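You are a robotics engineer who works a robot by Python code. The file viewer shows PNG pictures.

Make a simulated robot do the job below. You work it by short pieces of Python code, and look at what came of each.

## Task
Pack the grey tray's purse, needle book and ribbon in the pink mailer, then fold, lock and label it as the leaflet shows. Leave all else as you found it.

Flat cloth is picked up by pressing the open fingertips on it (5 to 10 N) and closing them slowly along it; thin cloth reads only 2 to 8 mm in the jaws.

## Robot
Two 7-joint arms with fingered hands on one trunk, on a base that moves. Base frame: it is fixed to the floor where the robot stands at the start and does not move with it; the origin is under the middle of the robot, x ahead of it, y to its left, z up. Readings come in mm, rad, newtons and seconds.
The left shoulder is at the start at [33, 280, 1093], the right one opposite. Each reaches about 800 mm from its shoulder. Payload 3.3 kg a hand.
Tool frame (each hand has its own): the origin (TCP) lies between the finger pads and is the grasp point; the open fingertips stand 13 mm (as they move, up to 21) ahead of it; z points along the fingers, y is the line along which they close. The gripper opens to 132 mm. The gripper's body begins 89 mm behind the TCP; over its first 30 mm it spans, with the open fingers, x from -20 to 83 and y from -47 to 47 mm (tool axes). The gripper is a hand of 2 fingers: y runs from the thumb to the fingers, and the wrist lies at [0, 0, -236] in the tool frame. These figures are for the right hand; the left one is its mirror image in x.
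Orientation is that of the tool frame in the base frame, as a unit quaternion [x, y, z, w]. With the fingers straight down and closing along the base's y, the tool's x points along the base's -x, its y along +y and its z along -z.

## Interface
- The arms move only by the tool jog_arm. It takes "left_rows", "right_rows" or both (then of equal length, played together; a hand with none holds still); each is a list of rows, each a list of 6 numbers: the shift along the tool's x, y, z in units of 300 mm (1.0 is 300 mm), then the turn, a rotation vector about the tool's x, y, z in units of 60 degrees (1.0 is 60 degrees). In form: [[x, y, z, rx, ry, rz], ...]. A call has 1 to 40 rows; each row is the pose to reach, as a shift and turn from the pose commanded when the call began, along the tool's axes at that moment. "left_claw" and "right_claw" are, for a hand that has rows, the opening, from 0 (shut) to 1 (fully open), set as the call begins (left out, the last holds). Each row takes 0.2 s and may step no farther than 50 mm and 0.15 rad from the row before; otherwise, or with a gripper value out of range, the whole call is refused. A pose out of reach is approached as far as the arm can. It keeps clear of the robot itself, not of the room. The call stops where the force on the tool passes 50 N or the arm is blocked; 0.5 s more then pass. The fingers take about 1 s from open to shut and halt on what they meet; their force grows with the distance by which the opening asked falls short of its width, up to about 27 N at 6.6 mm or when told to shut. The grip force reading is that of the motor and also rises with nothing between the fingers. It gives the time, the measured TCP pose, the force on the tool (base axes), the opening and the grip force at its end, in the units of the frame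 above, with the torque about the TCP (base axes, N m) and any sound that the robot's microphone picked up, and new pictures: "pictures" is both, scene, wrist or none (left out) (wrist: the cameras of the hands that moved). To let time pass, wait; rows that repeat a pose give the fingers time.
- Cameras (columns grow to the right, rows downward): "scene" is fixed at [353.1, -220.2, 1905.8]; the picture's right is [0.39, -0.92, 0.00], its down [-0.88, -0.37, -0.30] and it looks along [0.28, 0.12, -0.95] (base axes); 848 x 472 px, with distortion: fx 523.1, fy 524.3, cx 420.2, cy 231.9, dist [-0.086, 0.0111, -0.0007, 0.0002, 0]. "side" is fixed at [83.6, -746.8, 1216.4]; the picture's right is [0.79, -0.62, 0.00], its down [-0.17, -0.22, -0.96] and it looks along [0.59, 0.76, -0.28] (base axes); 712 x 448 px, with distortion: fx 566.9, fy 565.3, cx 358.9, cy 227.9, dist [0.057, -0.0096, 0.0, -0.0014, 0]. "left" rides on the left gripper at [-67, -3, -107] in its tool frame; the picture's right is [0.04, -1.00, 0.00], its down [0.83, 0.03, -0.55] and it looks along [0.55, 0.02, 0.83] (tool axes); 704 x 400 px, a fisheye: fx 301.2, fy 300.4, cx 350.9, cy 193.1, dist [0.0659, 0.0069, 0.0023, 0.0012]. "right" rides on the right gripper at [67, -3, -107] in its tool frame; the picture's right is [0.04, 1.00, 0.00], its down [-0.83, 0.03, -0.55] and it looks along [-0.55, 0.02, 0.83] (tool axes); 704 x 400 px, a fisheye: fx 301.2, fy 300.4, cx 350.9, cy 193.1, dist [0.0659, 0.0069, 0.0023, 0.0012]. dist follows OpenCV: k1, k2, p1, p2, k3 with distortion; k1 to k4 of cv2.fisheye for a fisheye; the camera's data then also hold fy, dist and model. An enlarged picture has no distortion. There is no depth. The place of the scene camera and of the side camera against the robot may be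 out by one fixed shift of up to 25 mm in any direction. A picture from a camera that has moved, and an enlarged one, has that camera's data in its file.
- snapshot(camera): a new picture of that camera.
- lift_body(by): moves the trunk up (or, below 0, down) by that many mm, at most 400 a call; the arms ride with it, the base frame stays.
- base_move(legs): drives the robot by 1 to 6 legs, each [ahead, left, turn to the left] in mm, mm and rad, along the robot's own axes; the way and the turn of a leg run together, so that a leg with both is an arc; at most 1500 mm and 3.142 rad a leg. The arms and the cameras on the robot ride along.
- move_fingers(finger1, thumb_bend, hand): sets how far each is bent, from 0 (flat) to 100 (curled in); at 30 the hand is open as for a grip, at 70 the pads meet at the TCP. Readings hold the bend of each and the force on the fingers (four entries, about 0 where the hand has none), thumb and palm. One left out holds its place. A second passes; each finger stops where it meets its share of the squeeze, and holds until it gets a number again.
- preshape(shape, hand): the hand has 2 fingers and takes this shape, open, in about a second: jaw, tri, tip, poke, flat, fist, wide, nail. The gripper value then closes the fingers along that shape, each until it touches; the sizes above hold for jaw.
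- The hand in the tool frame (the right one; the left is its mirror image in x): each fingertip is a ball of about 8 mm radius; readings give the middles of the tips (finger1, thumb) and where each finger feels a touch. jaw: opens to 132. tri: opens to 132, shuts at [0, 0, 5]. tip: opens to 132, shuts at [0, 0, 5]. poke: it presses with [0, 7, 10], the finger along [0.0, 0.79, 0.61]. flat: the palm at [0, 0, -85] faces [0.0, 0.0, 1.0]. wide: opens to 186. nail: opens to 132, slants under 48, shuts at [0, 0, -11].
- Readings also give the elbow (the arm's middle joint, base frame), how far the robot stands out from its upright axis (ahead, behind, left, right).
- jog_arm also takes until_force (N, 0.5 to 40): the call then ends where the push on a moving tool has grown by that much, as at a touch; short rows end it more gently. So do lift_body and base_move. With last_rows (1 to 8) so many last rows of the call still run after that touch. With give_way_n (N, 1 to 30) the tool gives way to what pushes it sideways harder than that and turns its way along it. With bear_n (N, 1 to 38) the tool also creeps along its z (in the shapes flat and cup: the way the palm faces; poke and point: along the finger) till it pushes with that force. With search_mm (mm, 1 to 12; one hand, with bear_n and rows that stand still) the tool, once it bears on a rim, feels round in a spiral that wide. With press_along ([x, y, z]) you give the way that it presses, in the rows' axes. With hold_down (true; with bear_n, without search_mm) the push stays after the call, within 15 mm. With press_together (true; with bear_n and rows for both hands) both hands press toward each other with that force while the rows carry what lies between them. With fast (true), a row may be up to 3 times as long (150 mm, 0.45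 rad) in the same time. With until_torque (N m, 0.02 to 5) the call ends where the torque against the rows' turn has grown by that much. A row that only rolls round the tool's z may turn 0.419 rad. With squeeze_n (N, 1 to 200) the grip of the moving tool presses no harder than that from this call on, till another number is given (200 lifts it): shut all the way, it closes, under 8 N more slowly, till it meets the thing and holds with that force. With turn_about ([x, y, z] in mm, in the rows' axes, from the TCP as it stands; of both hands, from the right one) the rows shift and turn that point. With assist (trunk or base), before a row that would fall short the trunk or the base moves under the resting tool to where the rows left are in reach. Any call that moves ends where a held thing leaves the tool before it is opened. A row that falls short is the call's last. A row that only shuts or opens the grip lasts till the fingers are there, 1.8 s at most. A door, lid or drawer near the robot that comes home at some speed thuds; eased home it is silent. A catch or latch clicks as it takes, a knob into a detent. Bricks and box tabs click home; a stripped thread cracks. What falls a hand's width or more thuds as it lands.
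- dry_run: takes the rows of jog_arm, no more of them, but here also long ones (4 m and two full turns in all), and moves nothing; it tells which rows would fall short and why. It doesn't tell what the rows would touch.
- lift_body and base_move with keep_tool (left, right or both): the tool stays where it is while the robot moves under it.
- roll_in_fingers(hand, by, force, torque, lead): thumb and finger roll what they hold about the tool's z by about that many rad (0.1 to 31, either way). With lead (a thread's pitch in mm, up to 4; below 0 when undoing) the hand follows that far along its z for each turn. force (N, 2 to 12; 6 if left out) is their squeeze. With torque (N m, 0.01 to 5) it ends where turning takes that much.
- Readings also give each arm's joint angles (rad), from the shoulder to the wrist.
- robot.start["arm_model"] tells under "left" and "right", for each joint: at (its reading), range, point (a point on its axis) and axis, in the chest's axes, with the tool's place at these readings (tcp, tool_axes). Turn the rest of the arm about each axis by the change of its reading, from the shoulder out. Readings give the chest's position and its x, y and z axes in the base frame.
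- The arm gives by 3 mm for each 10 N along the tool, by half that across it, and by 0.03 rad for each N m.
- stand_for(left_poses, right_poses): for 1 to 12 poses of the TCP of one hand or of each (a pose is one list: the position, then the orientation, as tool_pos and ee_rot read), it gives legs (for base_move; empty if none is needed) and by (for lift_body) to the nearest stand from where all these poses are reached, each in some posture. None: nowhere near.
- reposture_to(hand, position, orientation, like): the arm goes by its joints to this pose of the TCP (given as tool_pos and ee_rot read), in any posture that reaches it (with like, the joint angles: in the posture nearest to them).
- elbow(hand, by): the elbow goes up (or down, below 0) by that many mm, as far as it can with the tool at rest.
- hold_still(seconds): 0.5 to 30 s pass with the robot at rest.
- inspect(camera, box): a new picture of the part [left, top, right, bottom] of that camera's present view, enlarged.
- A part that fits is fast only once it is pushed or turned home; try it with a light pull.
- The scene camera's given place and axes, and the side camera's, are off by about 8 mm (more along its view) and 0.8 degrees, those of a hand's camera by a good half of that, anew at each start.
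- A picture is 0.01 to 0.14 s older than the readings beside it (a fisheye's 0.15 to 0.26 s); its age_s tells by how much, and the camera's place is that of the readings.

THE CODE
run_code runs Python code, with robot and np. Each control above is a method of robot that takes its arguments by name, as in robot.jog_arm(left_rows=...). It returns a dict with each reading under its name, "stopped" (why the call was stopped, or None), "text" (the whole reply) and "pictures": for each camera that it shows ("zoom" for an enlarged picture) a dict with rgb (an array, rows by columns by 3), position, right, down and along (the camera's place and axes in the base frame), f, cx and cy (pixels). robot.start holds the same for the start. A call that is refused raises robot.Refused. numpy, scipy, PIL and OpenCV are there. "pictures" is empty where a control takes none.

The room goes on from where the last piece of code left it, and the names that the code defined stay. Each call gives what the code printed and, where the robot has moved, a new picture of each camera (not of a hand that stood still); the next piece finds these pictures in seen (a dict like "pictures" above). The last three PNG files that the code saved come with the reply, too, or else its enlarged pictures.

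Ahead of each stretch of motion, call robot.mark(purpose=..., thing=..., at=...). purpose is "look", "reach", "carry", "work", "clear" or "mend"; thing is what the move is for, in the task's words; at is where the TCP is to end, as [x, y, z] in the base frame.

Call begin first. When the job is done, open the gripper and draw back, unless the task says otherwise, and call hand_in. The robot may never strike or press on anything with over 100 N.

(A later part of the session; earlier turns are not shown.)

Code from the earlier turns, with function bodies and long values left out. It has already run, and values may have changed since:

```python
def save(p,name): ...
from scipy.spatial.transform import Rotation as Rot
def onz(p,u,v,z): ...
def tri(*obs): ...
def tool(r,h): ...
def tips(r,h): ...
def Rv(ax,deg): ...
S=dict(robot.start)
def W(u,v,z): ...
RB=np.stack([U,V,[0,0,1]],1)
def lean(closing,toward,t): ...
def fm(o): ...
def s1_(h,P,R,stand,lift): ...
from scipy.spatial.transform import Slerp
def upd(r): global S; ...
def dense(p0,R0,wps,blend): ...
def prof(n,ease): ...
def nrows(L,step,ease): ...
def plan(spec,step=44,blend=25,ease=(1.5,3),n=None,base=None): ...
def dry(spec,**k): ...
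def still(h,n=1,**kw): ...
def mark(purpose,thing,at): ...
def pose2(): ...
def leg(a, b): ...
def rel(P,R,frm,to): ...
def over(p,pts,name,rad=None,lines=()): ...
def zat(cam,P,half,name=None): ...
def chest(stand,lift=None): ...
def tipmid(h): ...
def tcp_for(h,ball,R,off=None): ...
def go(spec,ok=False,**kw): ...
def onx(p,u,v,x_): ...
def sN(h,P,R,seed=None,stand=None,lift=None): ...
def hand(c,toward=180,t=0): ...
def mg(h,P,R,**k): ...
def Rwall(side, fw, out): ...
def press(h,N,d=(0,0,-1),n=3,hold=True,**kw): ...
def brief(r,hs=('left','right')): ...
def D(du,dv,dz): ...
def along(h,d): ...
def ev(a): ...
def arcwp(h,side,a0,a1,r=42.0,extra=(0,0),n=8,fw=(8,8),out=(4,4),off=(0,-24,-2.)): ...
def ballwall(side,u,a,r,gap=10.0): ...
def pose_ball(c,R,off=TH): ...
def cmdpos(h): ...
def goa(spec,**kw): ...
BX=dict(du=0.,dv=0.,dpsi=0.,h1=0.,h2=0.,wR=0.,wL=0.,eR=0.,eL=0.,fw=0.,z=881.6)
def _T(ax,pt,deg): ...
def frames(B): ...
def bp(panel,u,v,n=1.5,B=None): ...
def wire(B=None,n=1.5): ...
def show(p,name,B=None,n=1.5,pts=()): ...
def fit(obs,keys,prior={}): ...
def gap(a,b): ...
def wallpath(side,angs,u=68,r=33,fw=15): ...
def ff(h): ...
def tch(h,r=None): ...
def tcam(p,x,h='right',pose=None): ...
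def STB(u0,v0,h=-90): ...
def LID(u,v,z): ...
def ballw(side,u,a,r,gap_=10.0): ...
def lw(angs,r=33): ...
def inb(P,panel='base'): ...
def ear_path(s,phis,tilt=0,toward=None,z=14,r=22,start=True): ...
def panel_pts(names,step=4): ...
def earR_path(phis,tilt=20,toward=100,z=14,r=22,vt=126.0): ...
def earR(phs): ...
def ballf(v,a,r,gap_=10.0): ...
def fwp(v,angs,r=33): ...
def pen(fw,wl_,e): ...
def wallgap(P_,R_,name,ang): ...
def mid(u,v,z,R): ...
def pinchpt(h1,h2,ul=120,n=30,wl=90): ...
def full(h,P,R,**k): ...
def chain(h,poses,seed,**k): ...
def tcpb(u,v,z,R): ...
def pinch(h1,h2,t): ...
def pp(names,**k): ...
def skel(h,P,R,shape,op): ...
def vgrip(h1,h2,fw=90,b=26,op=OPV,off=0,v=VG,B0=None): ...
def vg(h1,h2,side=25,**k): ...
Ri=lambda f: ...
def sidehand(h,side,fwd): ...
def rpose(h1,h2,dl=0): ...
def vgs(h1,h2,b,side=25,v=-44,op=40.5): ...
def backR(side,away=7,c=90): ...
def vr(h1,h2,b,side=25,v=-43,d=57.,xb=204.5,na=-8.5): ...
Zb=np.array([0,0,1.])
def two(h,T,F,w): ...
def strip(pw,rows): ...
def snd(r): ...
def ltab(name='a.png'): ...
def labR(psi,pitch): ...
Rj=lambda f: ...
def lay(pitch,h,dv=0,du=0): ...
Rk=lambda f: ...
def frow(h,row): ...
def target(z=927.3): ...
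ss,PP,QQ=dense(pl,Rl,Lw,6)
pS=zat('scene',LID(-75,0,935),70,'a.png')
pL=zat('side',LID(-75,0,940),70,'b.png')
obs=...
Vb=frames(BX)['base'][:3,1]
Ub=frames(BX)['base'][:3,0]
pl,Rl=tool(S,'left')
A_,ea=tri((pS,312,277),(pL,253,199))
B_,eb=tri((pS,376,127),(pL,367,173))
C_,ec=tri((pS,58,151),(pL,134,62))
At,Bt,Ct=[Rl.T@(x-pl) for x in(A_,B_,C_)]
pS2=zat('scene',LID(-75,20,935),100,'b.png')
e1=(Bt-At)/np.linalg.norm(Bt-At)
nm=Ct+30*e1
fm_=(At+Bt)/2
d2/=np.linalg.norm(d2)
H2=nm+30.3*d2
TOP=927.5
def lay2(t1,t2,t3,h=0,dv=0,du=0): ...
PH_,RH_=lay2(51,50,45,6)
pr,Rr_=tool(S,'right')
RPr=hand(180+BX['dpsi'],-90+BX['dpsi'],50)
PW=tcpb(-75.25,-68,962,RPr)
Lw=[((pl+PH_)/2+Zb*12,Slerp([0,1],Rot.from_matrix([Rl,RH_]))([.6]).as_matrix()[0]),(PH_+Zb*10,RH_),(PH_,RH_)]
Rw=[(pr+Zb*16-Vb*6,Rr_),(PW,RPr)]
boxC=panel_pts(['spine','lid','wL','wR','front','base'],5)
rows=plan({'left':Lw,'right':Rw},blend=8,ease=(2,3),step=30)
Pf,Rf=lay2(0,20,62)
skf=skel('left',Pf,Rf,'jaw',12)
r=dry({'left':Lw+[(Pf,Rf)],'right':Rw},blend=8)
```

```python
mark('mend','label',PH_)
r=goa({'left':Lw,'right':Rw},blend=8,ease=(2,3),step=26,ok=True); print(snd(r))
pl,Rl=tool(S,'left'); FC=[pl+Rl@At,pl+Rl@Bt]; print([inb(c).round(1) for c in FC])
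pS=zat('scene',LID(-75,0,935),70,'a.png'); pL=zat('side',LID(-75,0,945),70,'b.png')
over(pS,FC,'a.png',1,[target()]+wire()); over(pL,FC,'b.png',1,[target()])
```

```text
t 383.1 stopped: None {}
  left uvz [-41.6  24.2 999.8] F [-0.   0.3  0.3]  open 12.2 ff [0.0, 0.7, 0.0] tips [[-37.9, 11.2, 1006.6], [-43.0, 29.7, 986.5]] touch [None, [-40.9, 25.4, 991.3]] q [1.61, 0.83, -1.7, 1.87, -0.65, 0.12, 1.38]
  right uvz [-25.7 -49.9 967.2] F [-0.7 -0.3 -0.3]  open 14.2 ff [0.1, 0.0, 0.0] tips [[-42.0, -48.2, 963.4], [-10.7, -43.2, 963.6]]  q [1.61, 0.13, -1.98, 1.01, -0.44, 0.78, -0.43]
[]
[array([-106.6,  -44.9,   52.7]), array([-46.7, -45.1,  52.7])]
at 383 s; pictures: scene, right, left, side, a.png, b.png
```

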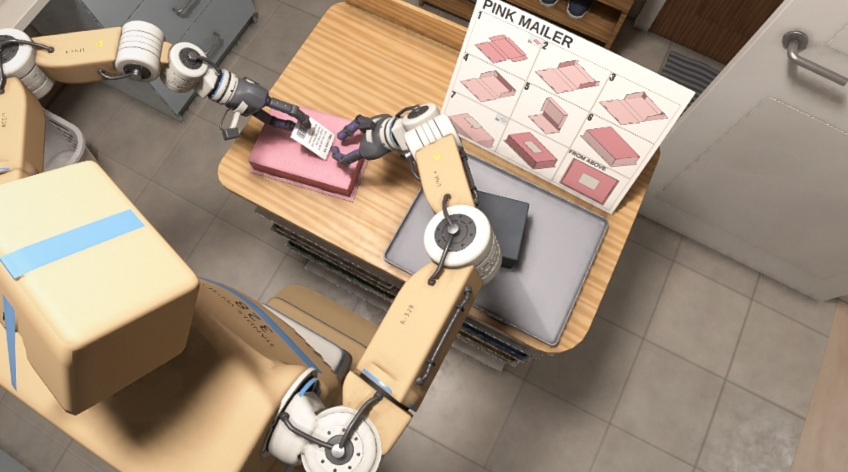

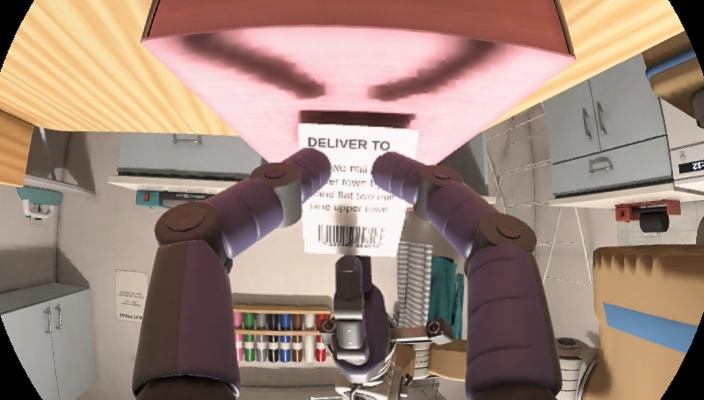

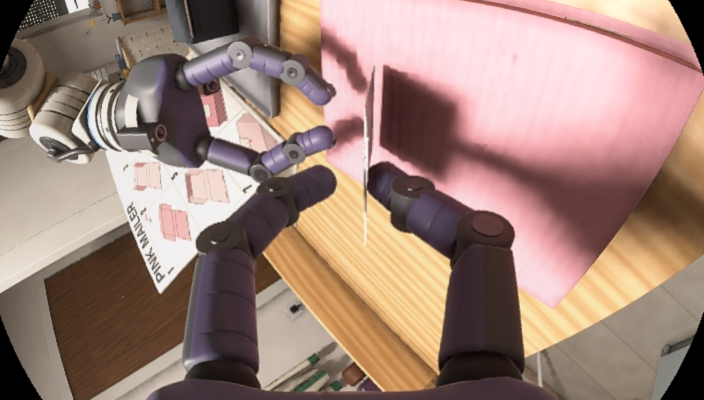

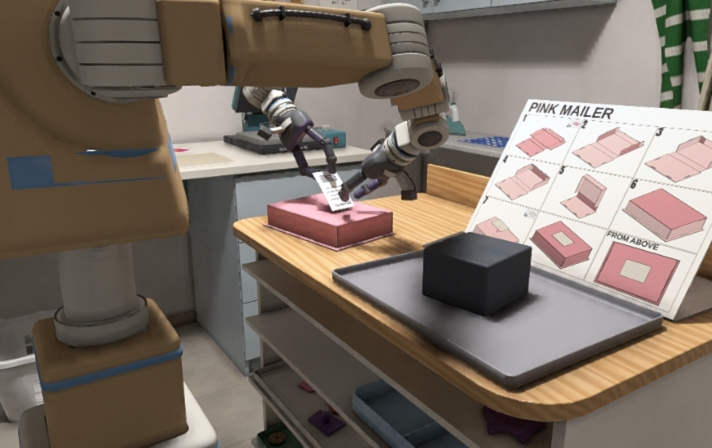

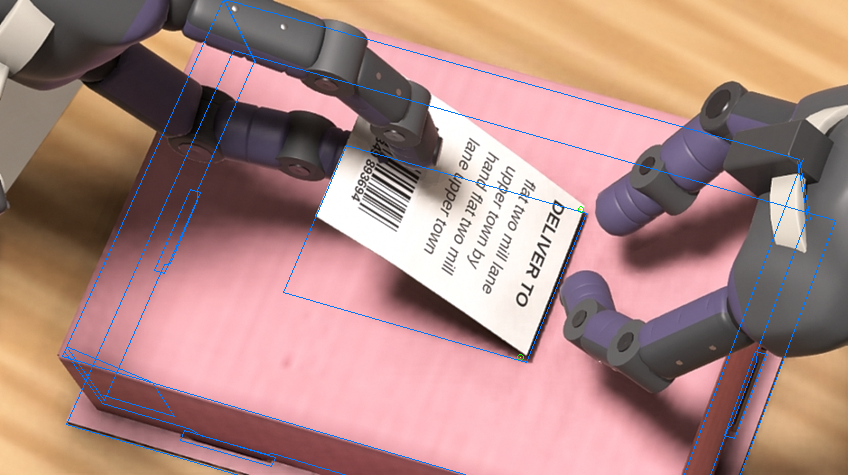

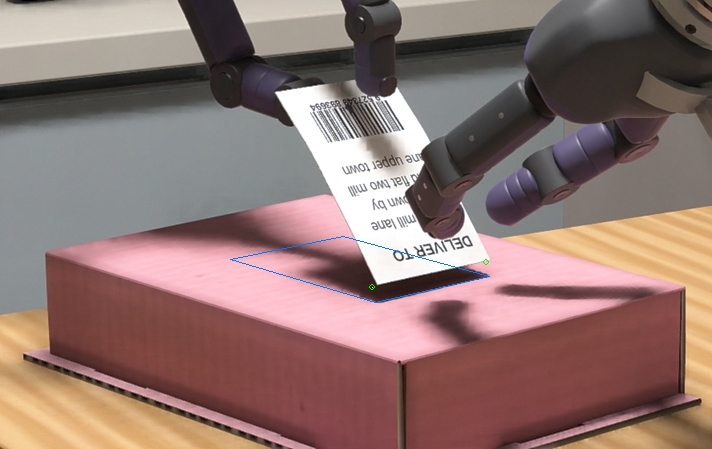

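```python
c1,e_=tri((pS,523,357),(pL,377,285)); c2,e2_=tri((pS,584,211),(pL,487,261)); print(inb(c1).round(1),inb(c2).round(1),e_,e2_)
Lw=[lay2(51,50,45,0.5),lay2(34,40,50),lay2(17,30,56),lay2(2,21,62)]
mark('mend','label',Lw[-1][0])
r=go({'left':Lw},blend=3,n=10,ease=(2,3),ok=True); print(snd(r))
pS=zat('scene',LID(-75,0,935),70,'a.png'); pL=zat('side',LID(-75,0,945),70,'b.png')
over(pS,[],'a.png',1,[target()]+wire()); over(pL,[],'b.png',1,[target()])
```

```text
[-106.2  -46.3   53.8] [-47.3 -46.6  53.4] [0.6, 0.6] [0.1, 0.1]
t 385.5 stopped: None {}
  left uvz [-42.3  38.4 960.1] F [-0.2 -0.6  0.4]  open 12.2 ff [0.1, 0.6, 0.1] tips [[-38.3, 24.0, 962.6], [-44.5, 47.5, 949.1]] touch [None, [-42.8, 41.7, 952.4]] q [1.7, 0.64, -1.77, 1.78, -0.9, 0.05, 1.45]
[]
at 385 s; pictures: scene, left, side, a.png, b.png
```

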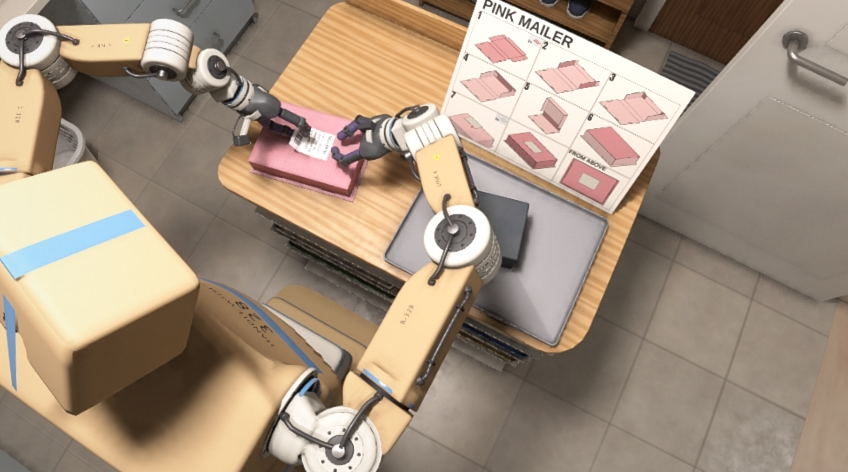

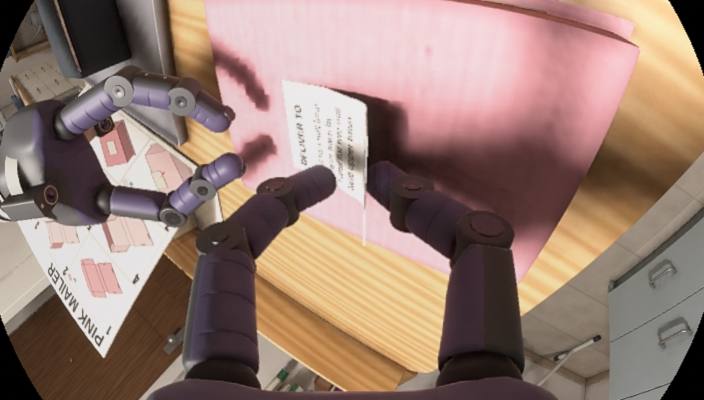

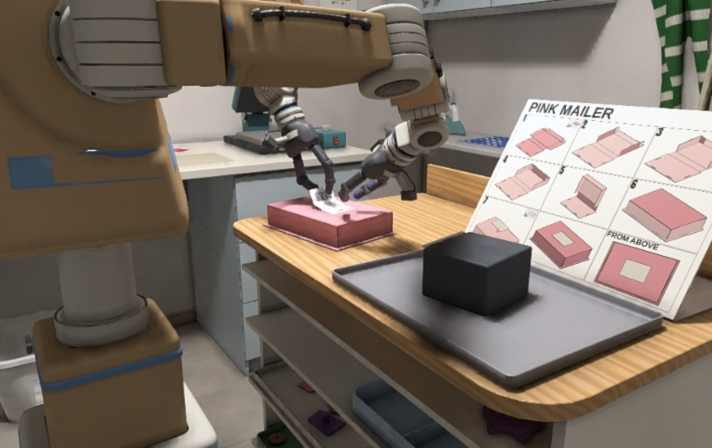

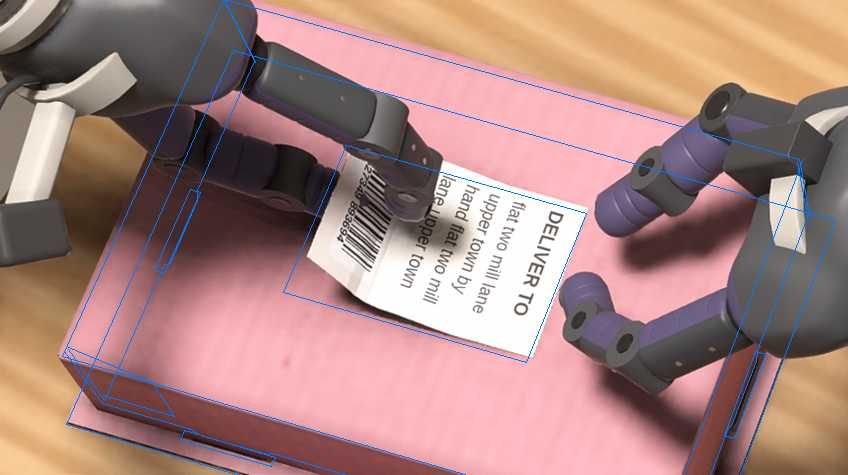

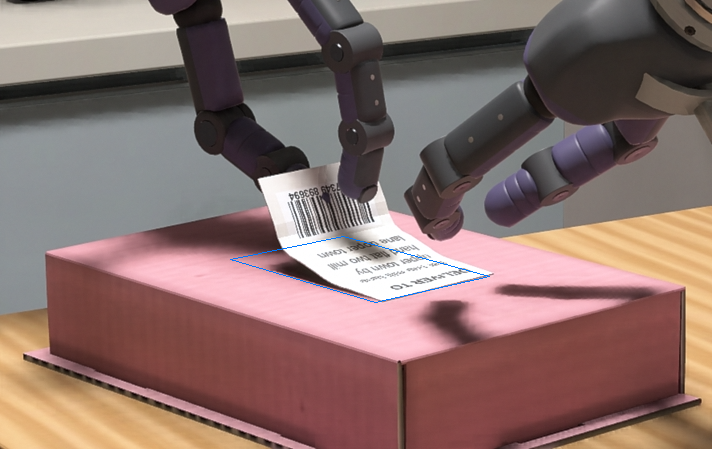

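```python
PPr=tcpb(-74.8,-29,942,RPr)
mark('work','label',PPr-Zb*8)
r=goa({'right':[(PPr+Zb*12-Vb*4,RPr),(PPr,RPr)]},blend=5,n=5,ease=(1.5,2.5),right_claw=20/132,ok=True)
r=press('right',22,n=8,hold=True); print(snd(r)); brief(S,['left']); print([inb(t).round(1) for t in tips(S,'right')])
pS=zat('scene',LID(-75,0,935),70,'a.png'); pL=zat('side',LID(-75,0,945),70,'b.png')
over(pS,[],'a.png',1,[target()]+wire()); over(pL,[],'b.png',1,[target()])
```

```text
t 386.9 stopped: None {}
  right uvz [-31.2 -10.5 946.3] F [ 0.5 -0.2  0.5]  open 17.6 ff [0.0, 0.0, 0.1] tips [[-49.7, -9.4, 943.0], [-13.9, -3.1, 943.9]]  q [1.54, 0.02, -1.98, 0.91, -0.42, 0.75, -0.43]
t 389.0 stopped: None {}
  right uvz [-30.6 -10.5 940.6] F [-1.5 -1.1 21.6] mean [-0.92, -0.75, 17.7] open 21.0 ff [12.3, 9.6, 0.0] tips [[-49.0, -10.5, 937.4], [-14.7, -4.4, 937.0]] touch [[-48.8, -5.6, 927.8], [-13.5, 0.7, 927.8]] q [1.52, 0.01, -1.98, 0.87, -0.4, 0.77, -0.44]
[]
t 389.0 stopped: None {}
  left uvz [-42.8  38.  962.1] F [ 0.5 -0.3 -0.2] mean [0.31, 0.13, 0.07] open 10.8 ff [0.0, 0.7, 0.0] tips [[-38.8, 23.6, 964.6], [-45.4, 48.1, 950.0]] touch [None, [-43.7, 40.8, 953.6]] q [1.7, 0.64, -1.77, 1.78, -0.9, 0.05, 1.45]
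[array([-92. , -29.6,  56.6]), array([-57.1, -29.7,  56.2])]
at 389 s; pictures: scene, right, side, a.png, b.png
```

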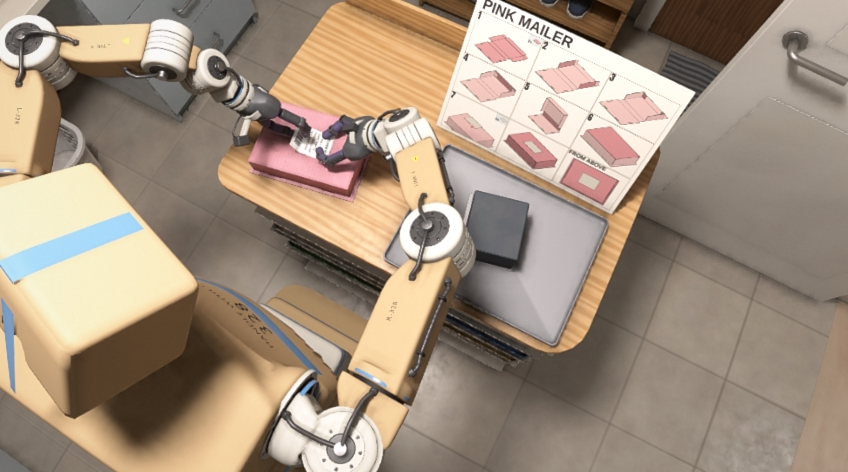

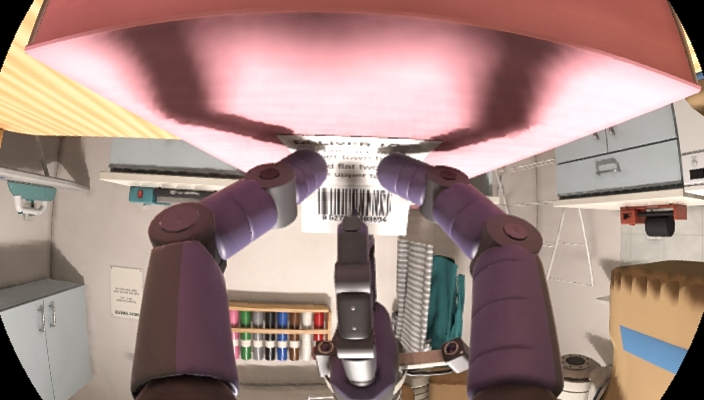

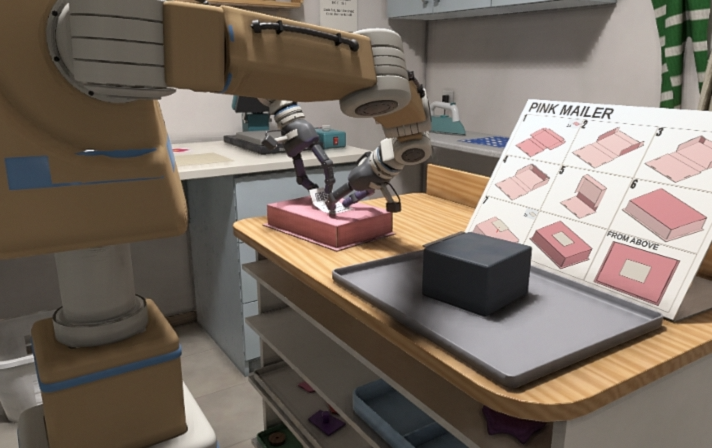

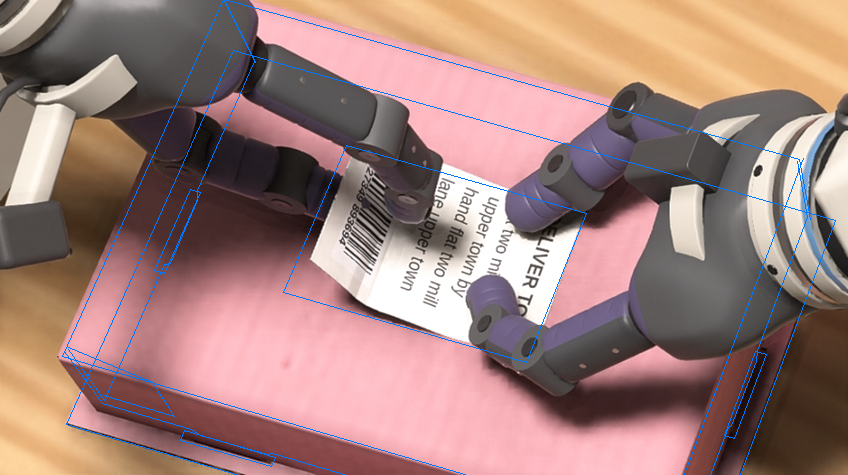

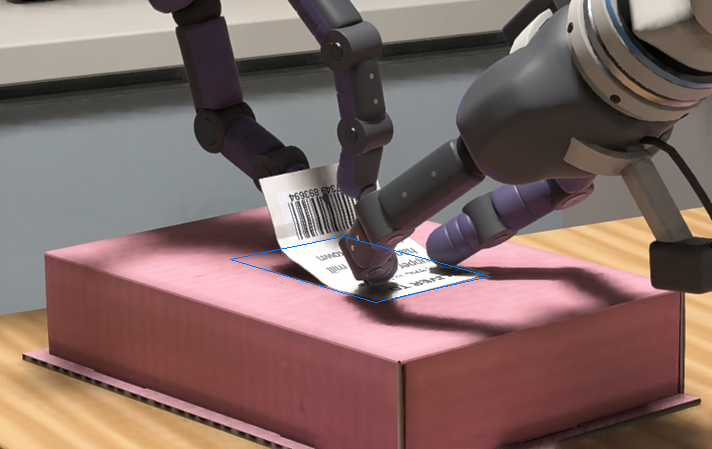

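```python
pl,Rl=tool(S,'left'); th=tips(S,'left')[1]
def roll(a,dv,dz):
    Rq=Rv(Ub,a); return Rq@(pl-th)+th+Vb*dv+Zb*dz,Rq@Rl
print(np.round(RB.T@roll(18,0,0)[1][:,2],2))
Lw=[roll(8,7,-3),roll(16,16,-5),roll(20,26,-5)]
mark('clear','label',Lw[-1][0])
r=go({'left':Lw},blend=3,n=9,ease=(2,2),until_force=8); print(snd(r)); brief(S,['right'])
pS=zat('scene',LID(-75,0,935),70,'a.png'); pL=zat('side',LID(-75,0,945),70,'b.png')
over(pS,[],'a.png',1,[target()]+wire()); over(pL,[],'b.png',1,[target()])
```

```text
[ 0.1 -0.2 -1. ]
t 391.9 stopped: None {}
  left uvz [-46.8  60.6 950.1] F [-0.1 -0.   0.5]  open 13.0 ff [0.0, 0.1, 0.0] tips [[-42.9, 46.2, 947.4], [-49.8, 74.8, 944.0]]  q [1.84, 0.37, -1.88, 1.64, -1.16, 0.11, 1.55]
[]
t 391.9 stopped: None {}
  right uvz [-30.4 -10.8 939.9] F [-2.  -1.1 22.6] mean [-0.92, -0.75, 17.7] open 20.2 ff [11.9, 10.4, 0.0] tips [[-48.0, -10.0, 936.5], [-12.0, -4.3, 937.9]] touch [[-47.7, -6.3, 926.8], [-10.9, 1.8, 926.9]] q [1.53, 0.01, -1.98, 0.88, -0.4, 0.77, -0.44]
at 392 s; pictures: scene, left, side, a.png, b.png
```

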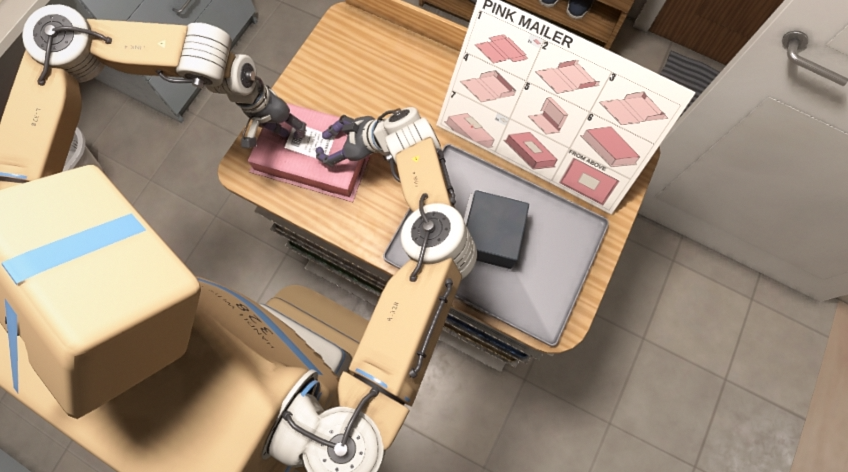

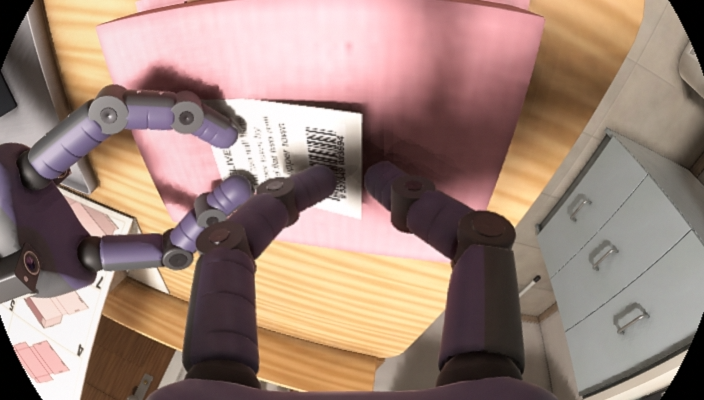

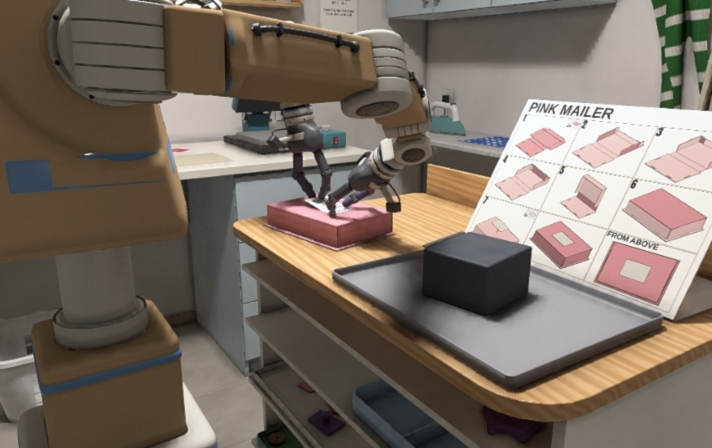

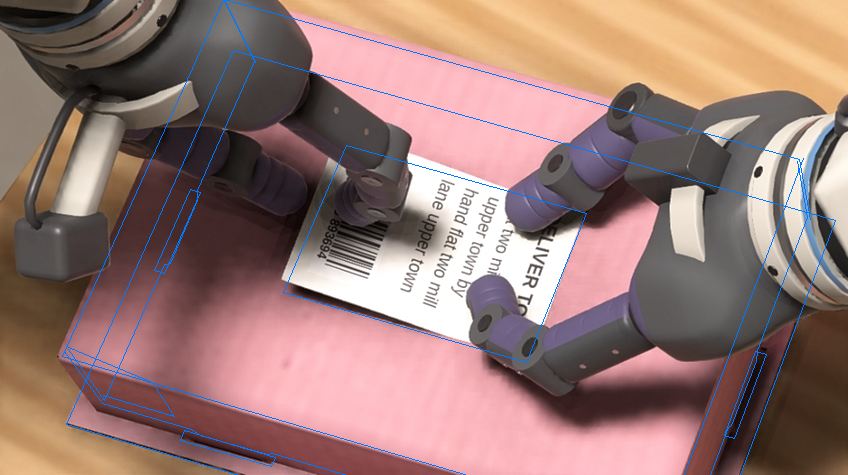

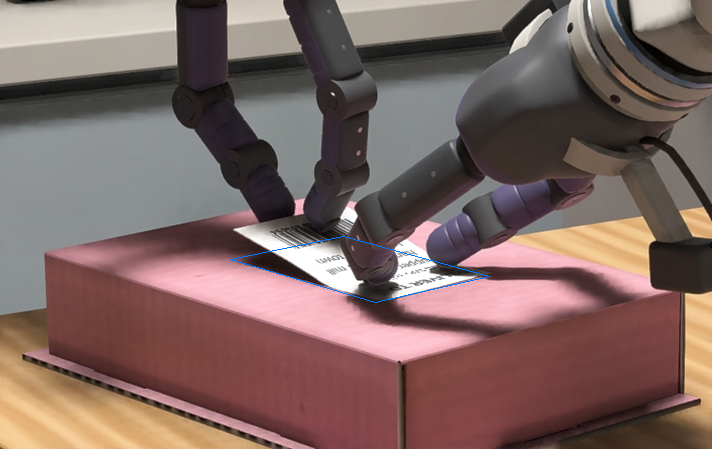

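```python
print(BX)
for h in ['left','right']:
    P,R=tool(S,h); print(h,P.round(1),inb(P).round(1)); print(R.round(3)); print([inb(t).round(1) for t in tips(S,h)])
print(S['text'][:2500])
```

```text
{'du': 36.20118946643136, 'dv': 35.10793469542424, 'dpsi': 10.369783111338265, 'h1': 90, 'h2': 90, 'wR': 90, 'wL': 90, 'eR': 83.29717702613297, 'eL': 85.7369410496744, 'fw': 90, 'z': 880.8}
left [717.8 217.  950.1] [-77.1  40.   69.3]
[[ 1.   0.2  0.1]
 [ 0.2 -1.  -0.1]
 [ 0.1  0.2 -1. ]]
[array([-75.8,  25.2,  66.6]), array([-77.5,  54.6,  63.2])]
right [728.2 144.5 939.9] [-73.8 -33.2  59.1]
[[ 0.1 -1.  -0.1]
 [-0.6 -0.1  0.8]
 [-0.8 -0.  -0.6]]
[array([-91. , -29.2,  55.7]), array([-54.5, -30.1,  57.1])]
time_s: 391.9
left_tool_pos: [717.8, 217.0, 950.1]
left_ee_rot: [0.991, 0.082, 0.062, 0.08]
left_contact_force: [-0.1, 0.0, 0.5]
left_torque: [0.01, 0.02, 0.0]
left_opening: 13.0
left_gripper_force: 0.2
left_shape: jaw
left_bend: [66.0, 66.0]
left_finger forces: [0.0, 0.1, 0.0, 0.1, 0.1, 0.0]
left_fingertips: [[-0.1, 14.2, 5.2], [0.1, -15.4, 3.6]]
left_joint angles: [1.84, 0.372, -1.883, 1.637, -1.159, 0.113, 1.546]
left_elbow: [589.2, 440.0, 1291.2]
right_tool_pos: [728.2, 144.5, 939.9]
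right_ee_rot: [0.67, -0.604, -0.318, -0.292]
right_contact_force: [-2.1, -0.9, 22.6]
right_still pressing with: 22
right_torque: [0.17, 0.04, -0.01]
right_opening: 20.2
right_gripper_force: 0.2
right_shape: jaw
right_bend: [65.0, 63.0]
right_finger forces: [11.9, 0.1, 0.0, 0.1, 10.4, 0.0]
right_fingertips: [[0.0, 17.2, 5.2], [-0.2, -19.3, 3.7]]
right_touch: [[5.3, 16.3, 14.1], [4.7, -21.4, 15.1]]
right_joint angles: [1.527, 0.01, -1.977, 0.88, -0.4, 0.771, -0.438]
right_elbow: [543.8, -176.0, 1201.9]
left joints allow a turn about the tool's z of: [4.712, -1.571]
trunk travel left (down, up): [-513.0, 248.0]
robot x, y, heading: [254.3, 108.9, -0.095]
stands out: [550.0, 311.0, 428.0, 341.0]
chest position: [261.9, 108.4, 1228.1]
chest axes: [[0.9951, -0.0971, -0.0199], [0.0971, 0.9953, -0.0001], [0.0198, -0.0018, 0.9998]]
at 392 s; pictures: none, as the robot has not moved
```

```python
p=zat('scene',LID(-75,10,930),50); over(p,tips(S,'left')+tips(S,'right'),'a.png',rad=8,lines=[target()])
p=zat('side',LID(-75,10,930),55); over(p,tips(S,'left')+tips(S,'right'),'b.png',rad=8,lines=[target()])
p=robot.snapshot(camera='left')['pictures']['left']; save(p,'c.png')
```

```text
at 392 s; pictures: a.png, b.png, c.png
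```

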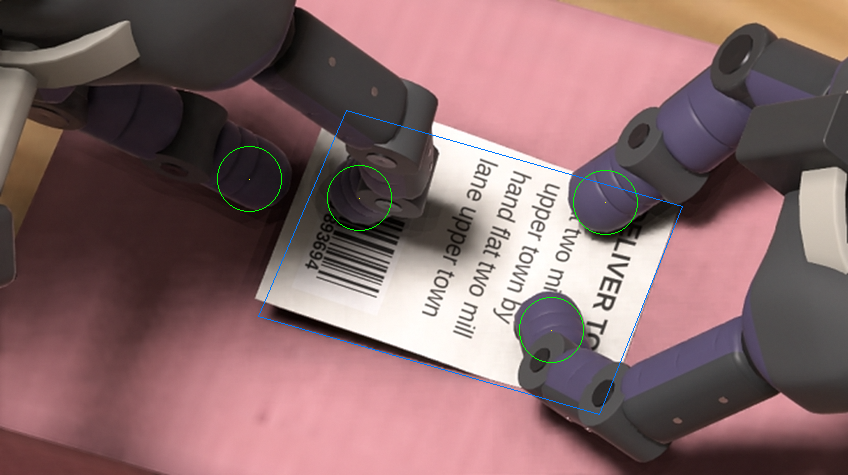

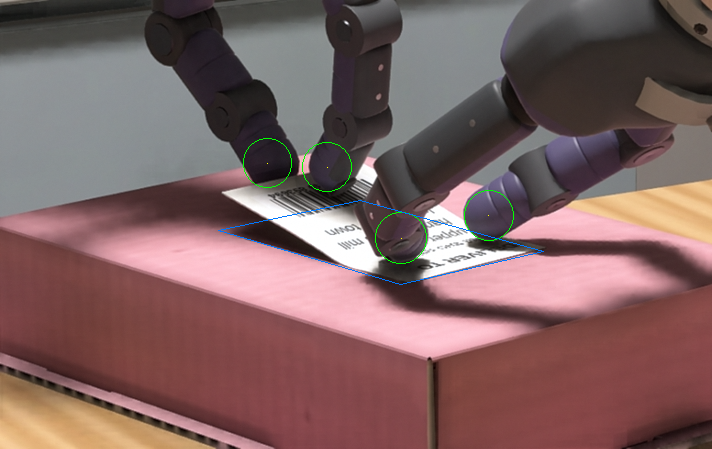

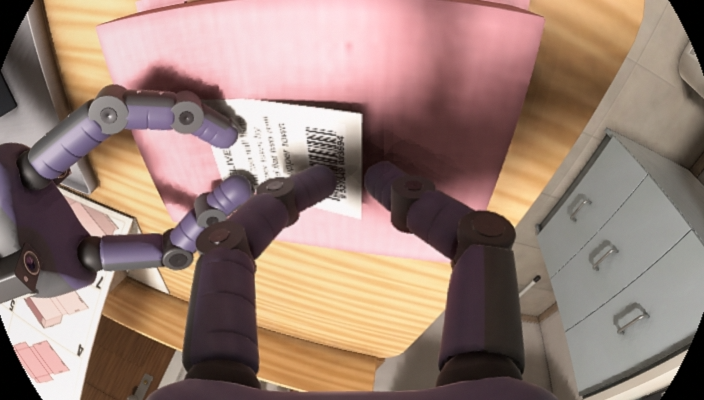

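```python
P,R=tool(S,'left'); tl=np.array(S['left_fingertips'])
f1,th=tips(S,'left'); d=f1-th
ang=np.arcsin(d[2]/np.linalg.norm(d)); print(np.degrees(ang))
ax=np.cross([0,0,1.],d); ax/=np.linalg.norm(ax)
RL2=Rot.from_rotvec(ax*ang).as_matrix()@R
d2=RL2@(tl[0]-tl[1]); print(d2, np.degrees(np.arccos(-RL2[2,2])))
mid=tl.mean(0)
def tl_at(u,v,z): return LID(u,v,z)-RL2@mid
PL_over=tl_at(-75.5,15.5,953); PL_dn=tl_at(-75.5,15.5,937.5)
Pr,Rr=tool(S,'right')
for Q in (PL_over,PL_dn):
    print([inb(Q+RL2@t).round(1) for t in tl], gap(skel('left',Q,RL2,'jaw',13),skel('right',Pr,Rr,'jaw',20)), mg('left',Q,RL2))
print(gap(skel('left',P,R,'jaw',13),skel('right',Pr,Rr,'jaw',20)))
spec={'left':[(P+[0,0,9],R),(tl_at(-75.5,17,954),RL2),(tl_at(-75.5,15.5,941),RL2)]}
r=dry(spec,step=12,blend=6)
```

```text
6.605365140160489
[  4.6 -29.3  -0. ] 7.120362630262721
[array([-74.6,   0.7,  72.2]), array([-76.4,  30.3,  72.2])] (20.2, 0, 0) 0.40(1.6)
[array([-74.6,   0.7,  56.7]), array([-76.4,  30.3,  56.7])] (15.0, 2, 0) 0.40(1.6)
(39.7, 0, 0)
8 rows: ['every row is in reach', 'left fingertips at the last pose, as now bent (base frame): [[724.0, 178.0, 942.0], [719.0, 207.0, 942.0]]']
at 392 s; pictures: scene, side
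```

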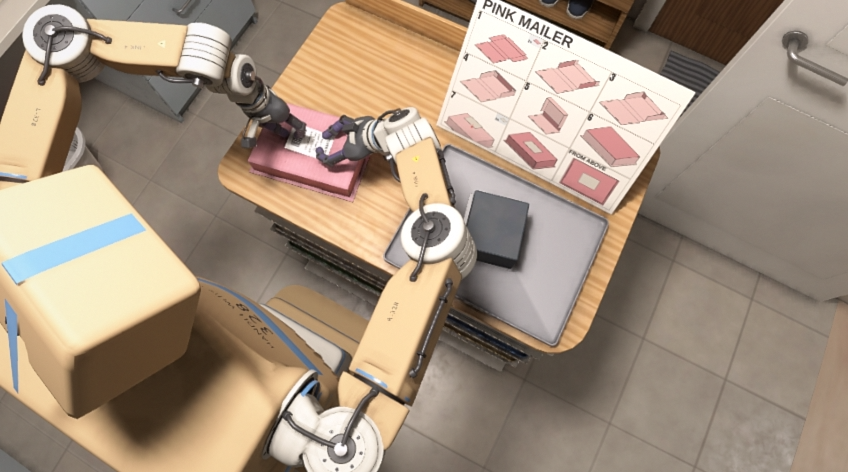

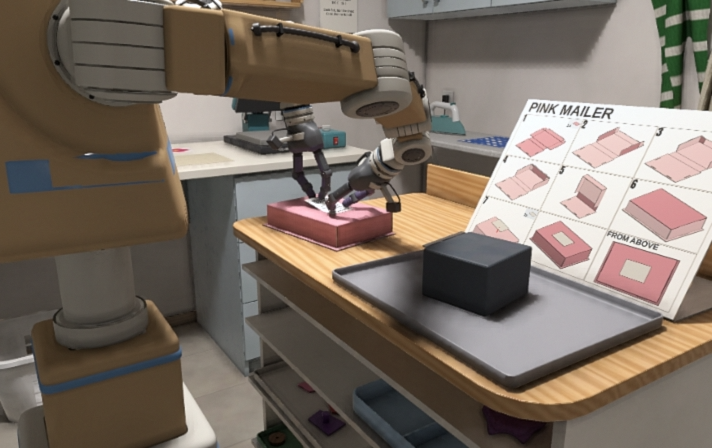

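```python
mark('work','label',PL_dn)
spec={'left':[(P+[0,0,9],R),(tl_at(-75.5,16,954),RL2),(tl_at(-75.5,15.5,937.5),RL2)]}
r=go(spec,step=12,blend=6,ok=True)
if not r['stopped']:
    r=press('left',22,n=8,hold=False)
print([inb(t).round(1) for t in tips(S,'left')]); print(r['text'][:300]); brief(r,['right'])
p=zat('scene',LID(-75,10,930),50); over(p,[],'a.png',rad=8,lines=[target()])
p=zat('side',LID(-75,10,930),55); over(p,[],'b.png',rad=8,lines=[target()])
```

```text
t 394.0 stopped: None {}
  left uvz [-41.8  35.4 945.6] F [-0.9  0.5  4.6]  open 13.5 ff [0.1, 4.4, 0.1] tips [[-37.9, 21.5, 941.1], [-44.8, 49.4, 940.3]] touch [None, [-49.3, 48.9, 930.1]] q [1.86, 0.15, -1.98, 1.45, -1.18, 0.19, 1.57]
t 396.1 stopped: None {}
  left uvz [-41.9  36.1 943.3] F [-3.4  3.3 21.8] mean [-1.46, 3.69, 20.34] open 11.1 ff [0.1, 22.4, 0.0] tips [[-37.9, 22.2, 938.7], [-45.0, 49.9, 938.0]] touch [None, [-49.2, 50.0, 927.8]] q [1.85, 0.14, -1.98, 1.43, -1.19, 0.2, 1.56]
[array([-75.3,   0.7,  57.9]), array([-77.3,  29.2,  57.2])]
time_s: 396.1
left_tool_pos: [720.7, 192.2, 943.3]
left_ee_rot: [0.995, 0.08, 0.059, 0.016]
left_contact_force: [-3.1, 3.6, 21.8]
left_mean force: [-1.15, 3.8, 20.34]
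left_torque: [0.36, 0.16, 0.01]
left_opening: 11.1
left_gripper_force: 0.1
left_shape: jaw
left_bend: [66.0, 67.0]
left_finger forces
t 396.1 stopped: None {}
  right uvz [-31.3 -12.6 939.7] F [-0.9  0.  23. ] mean [-1.78, -0.4, 22.99] open 19.1 ff [11.9, 11.1, 0.1] tips [[-49.7, -12.2, 936.0], [-14.6, -6.1, 936.6]] touch [[-49.9, -8.3, 927.4], [-12.3, -1.6, 927.3]] q [1.51, -0.0, -1.99, 0.84, -0.39, 0.78, -0.44]
at 396 s; pictures: scene, left, side, a.png, b.png
```

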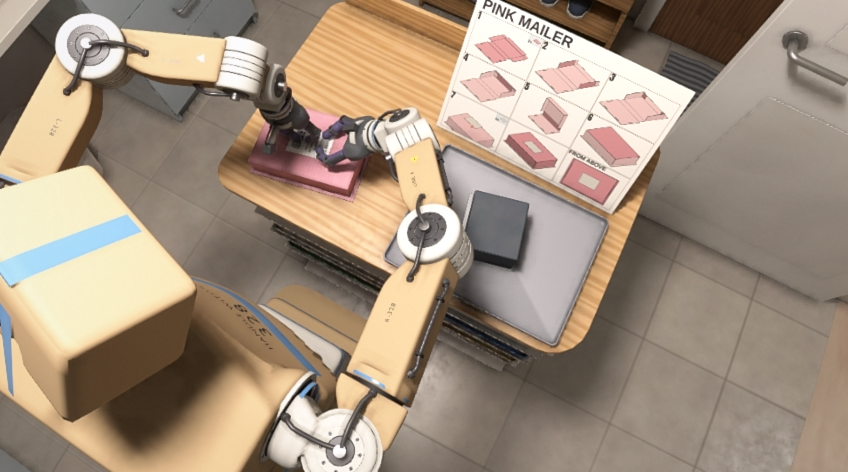

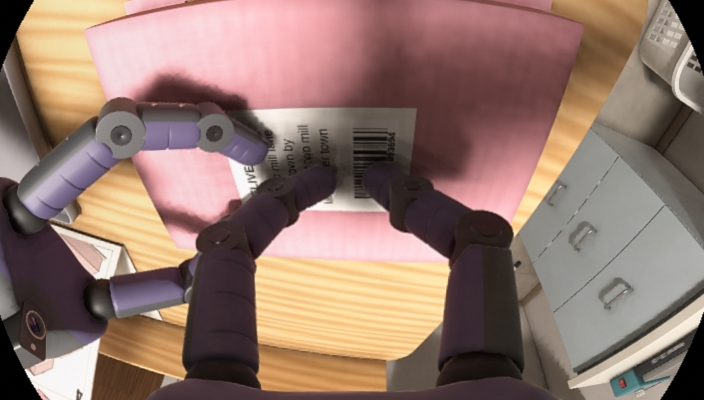

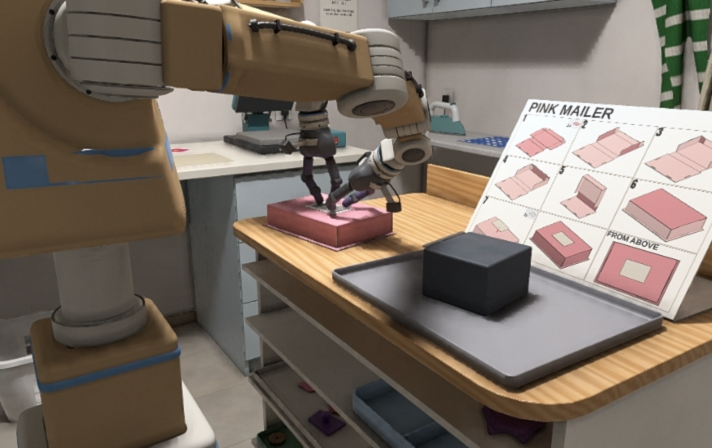

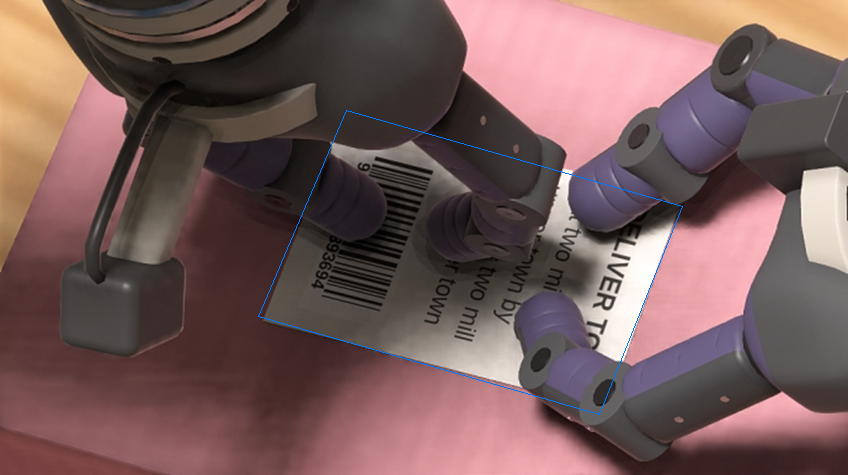

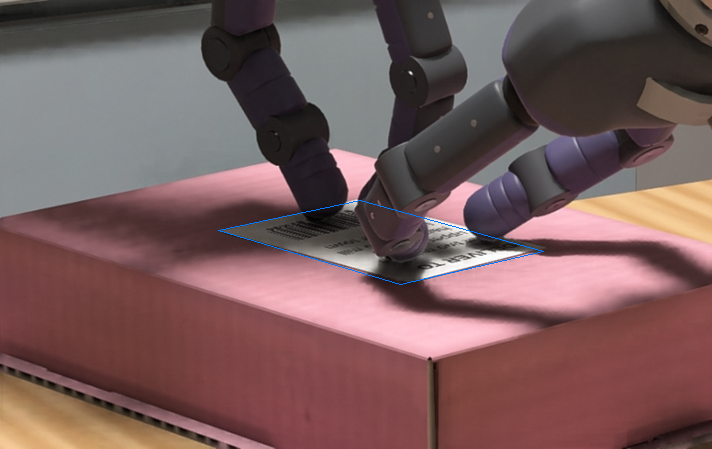

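```python
P,R=tool(S,'left'); tl=np.array(S['left_fingertips']); f1,th=tips(S,'left'); print(tl,S['left_touch'])
Pr,Rr=tool(S,'right')
for a in (0,5,8,10):
    Q=Rot.from_rotvec(ax*np.radians(a)).as_matrix()
    P2=th+Q@(P-th); R2=Q@R
    print(a,[inb(P2+R2@t).round(1) for t in tl],gap(skel('left',P2,R2,'jaw',12),skel('right',Pr,Rr,'jaw',20)),mg('left',P2,R2))
a_,b_=skel('left',P2,R2,'jaw',12),skel('right',Pr,Rr,'jaw',20)
dm=np.linalg.norm(a_[0][:,None]-b_[0][None],axis=2)-a_[1][:,None]-b_[1][None]
print(np.round(dm.min(1)))
```

```text
[[ -0.1  14.2   5.2]
 [ -0.3 -14.4   4.7]] [None, [-5.5, -15.9, 14.3]]
0 [array([-75.3,   0.7,  57.9]), array([-77.3,  29.2,  57.2])] (17.1, 2, 0) 0.40(1.6)
5 [array([-75.3,   0.7,  55.4]), array([-77.3,  29.2,  57.2])] (15.4, 3, 0) 0.35(1.6)
8 [array([-75.3,   0.9,  53.9]), array([-77.3,  29.2,  57.2])] (14.2, 4, 0) 0.32(1.6)
10 [array([-75.3,   1. ,  52.9]), array([-77.3,  29.2,  57.2])] (13.3, 4, 0) 0.29(1.6)
[19. 16. 15. 14. 13. 14. 14. 14. 16. 17. 18. 19. 20. 21. 21. 27. 32. 38. 43. 47. 48. 44. 44. 45. 46. 48. 49. 51. 51. 54. 58. 62. 65. 69. 73. 73. 75. 77. 80.
 82. 85. 88. 37. 81. 55. 63. 82. 92. 84. 83. 80. 75. 76. 80.]
at 396 s; pictures: none, as the robot has not moved
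```

```python
a=8.
Q=Rot.from_rotvec(ax*np.radians(a)).as_matrix()
mark('work','label',th+Q@(P-th))
rv=R.T@ax*(a/60)
rows=[[0,0,0]+[float(z) for z in rv*f] for f in (.2,.5,.8,1,1,1,1,1,1,1,1)]
r=upd(robot.jog_arm(left_rows=rows,bear_n=24,press_along=[float(z) for z in R.T@np.array([0,0,-1.])],turn_about=[float(z) for z in tl[1]]))
brief(r); print([inb(t).round(1) for t in tips(S,'left')])
p=zat('scene',LID(-75,10,930),50); over(p,[],'a.png',rad=8,lines=[target()])
p=zat('side',LID(-75,10,930),55); over(p,[],'b.png',rad=8,lines=[target()])
```

```text
t 398.8 stopped: None {}
  left uvz [-40.7  36.1 941.5] F [-1.1  2.  23.4] mean [-1.37, 2.91, 24.39] open 11.4 ff [10.4, 13.2, 0.0] tips [[-38.5, 27.1, 937.5], [-43.2, 49.3, 938.7]] touch [[-43.1, 29.8, 928.1], [-48.0, 51.2, 929.5]] q [1.85, -0.03, -2.05, 1.25, -1.28, 0.28, 1.51]
  right uvz [-31.4 -12.6 939.6] F [-0.   1.3 23.3] mean [-0.62, 0.78, 22.27] open 19.2 ff [13.2, 9.6, 0.0] tips [[-49.8, -12.2, 935.9], [-14.7, -6.2, 936.5]] touch [[-49.4, -8.4, 926.3], [-12.7, -1.8, 926.6]] q [1.51, -0.0, -1.99, 0.84, -0.39, 0.79, -0.44]
[array([-74.9,   5.6,  56.7]), array([-75.6,  28.2,  57.9])]
at 399 s; pictures: scene, left, side, a.png, b.png
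```

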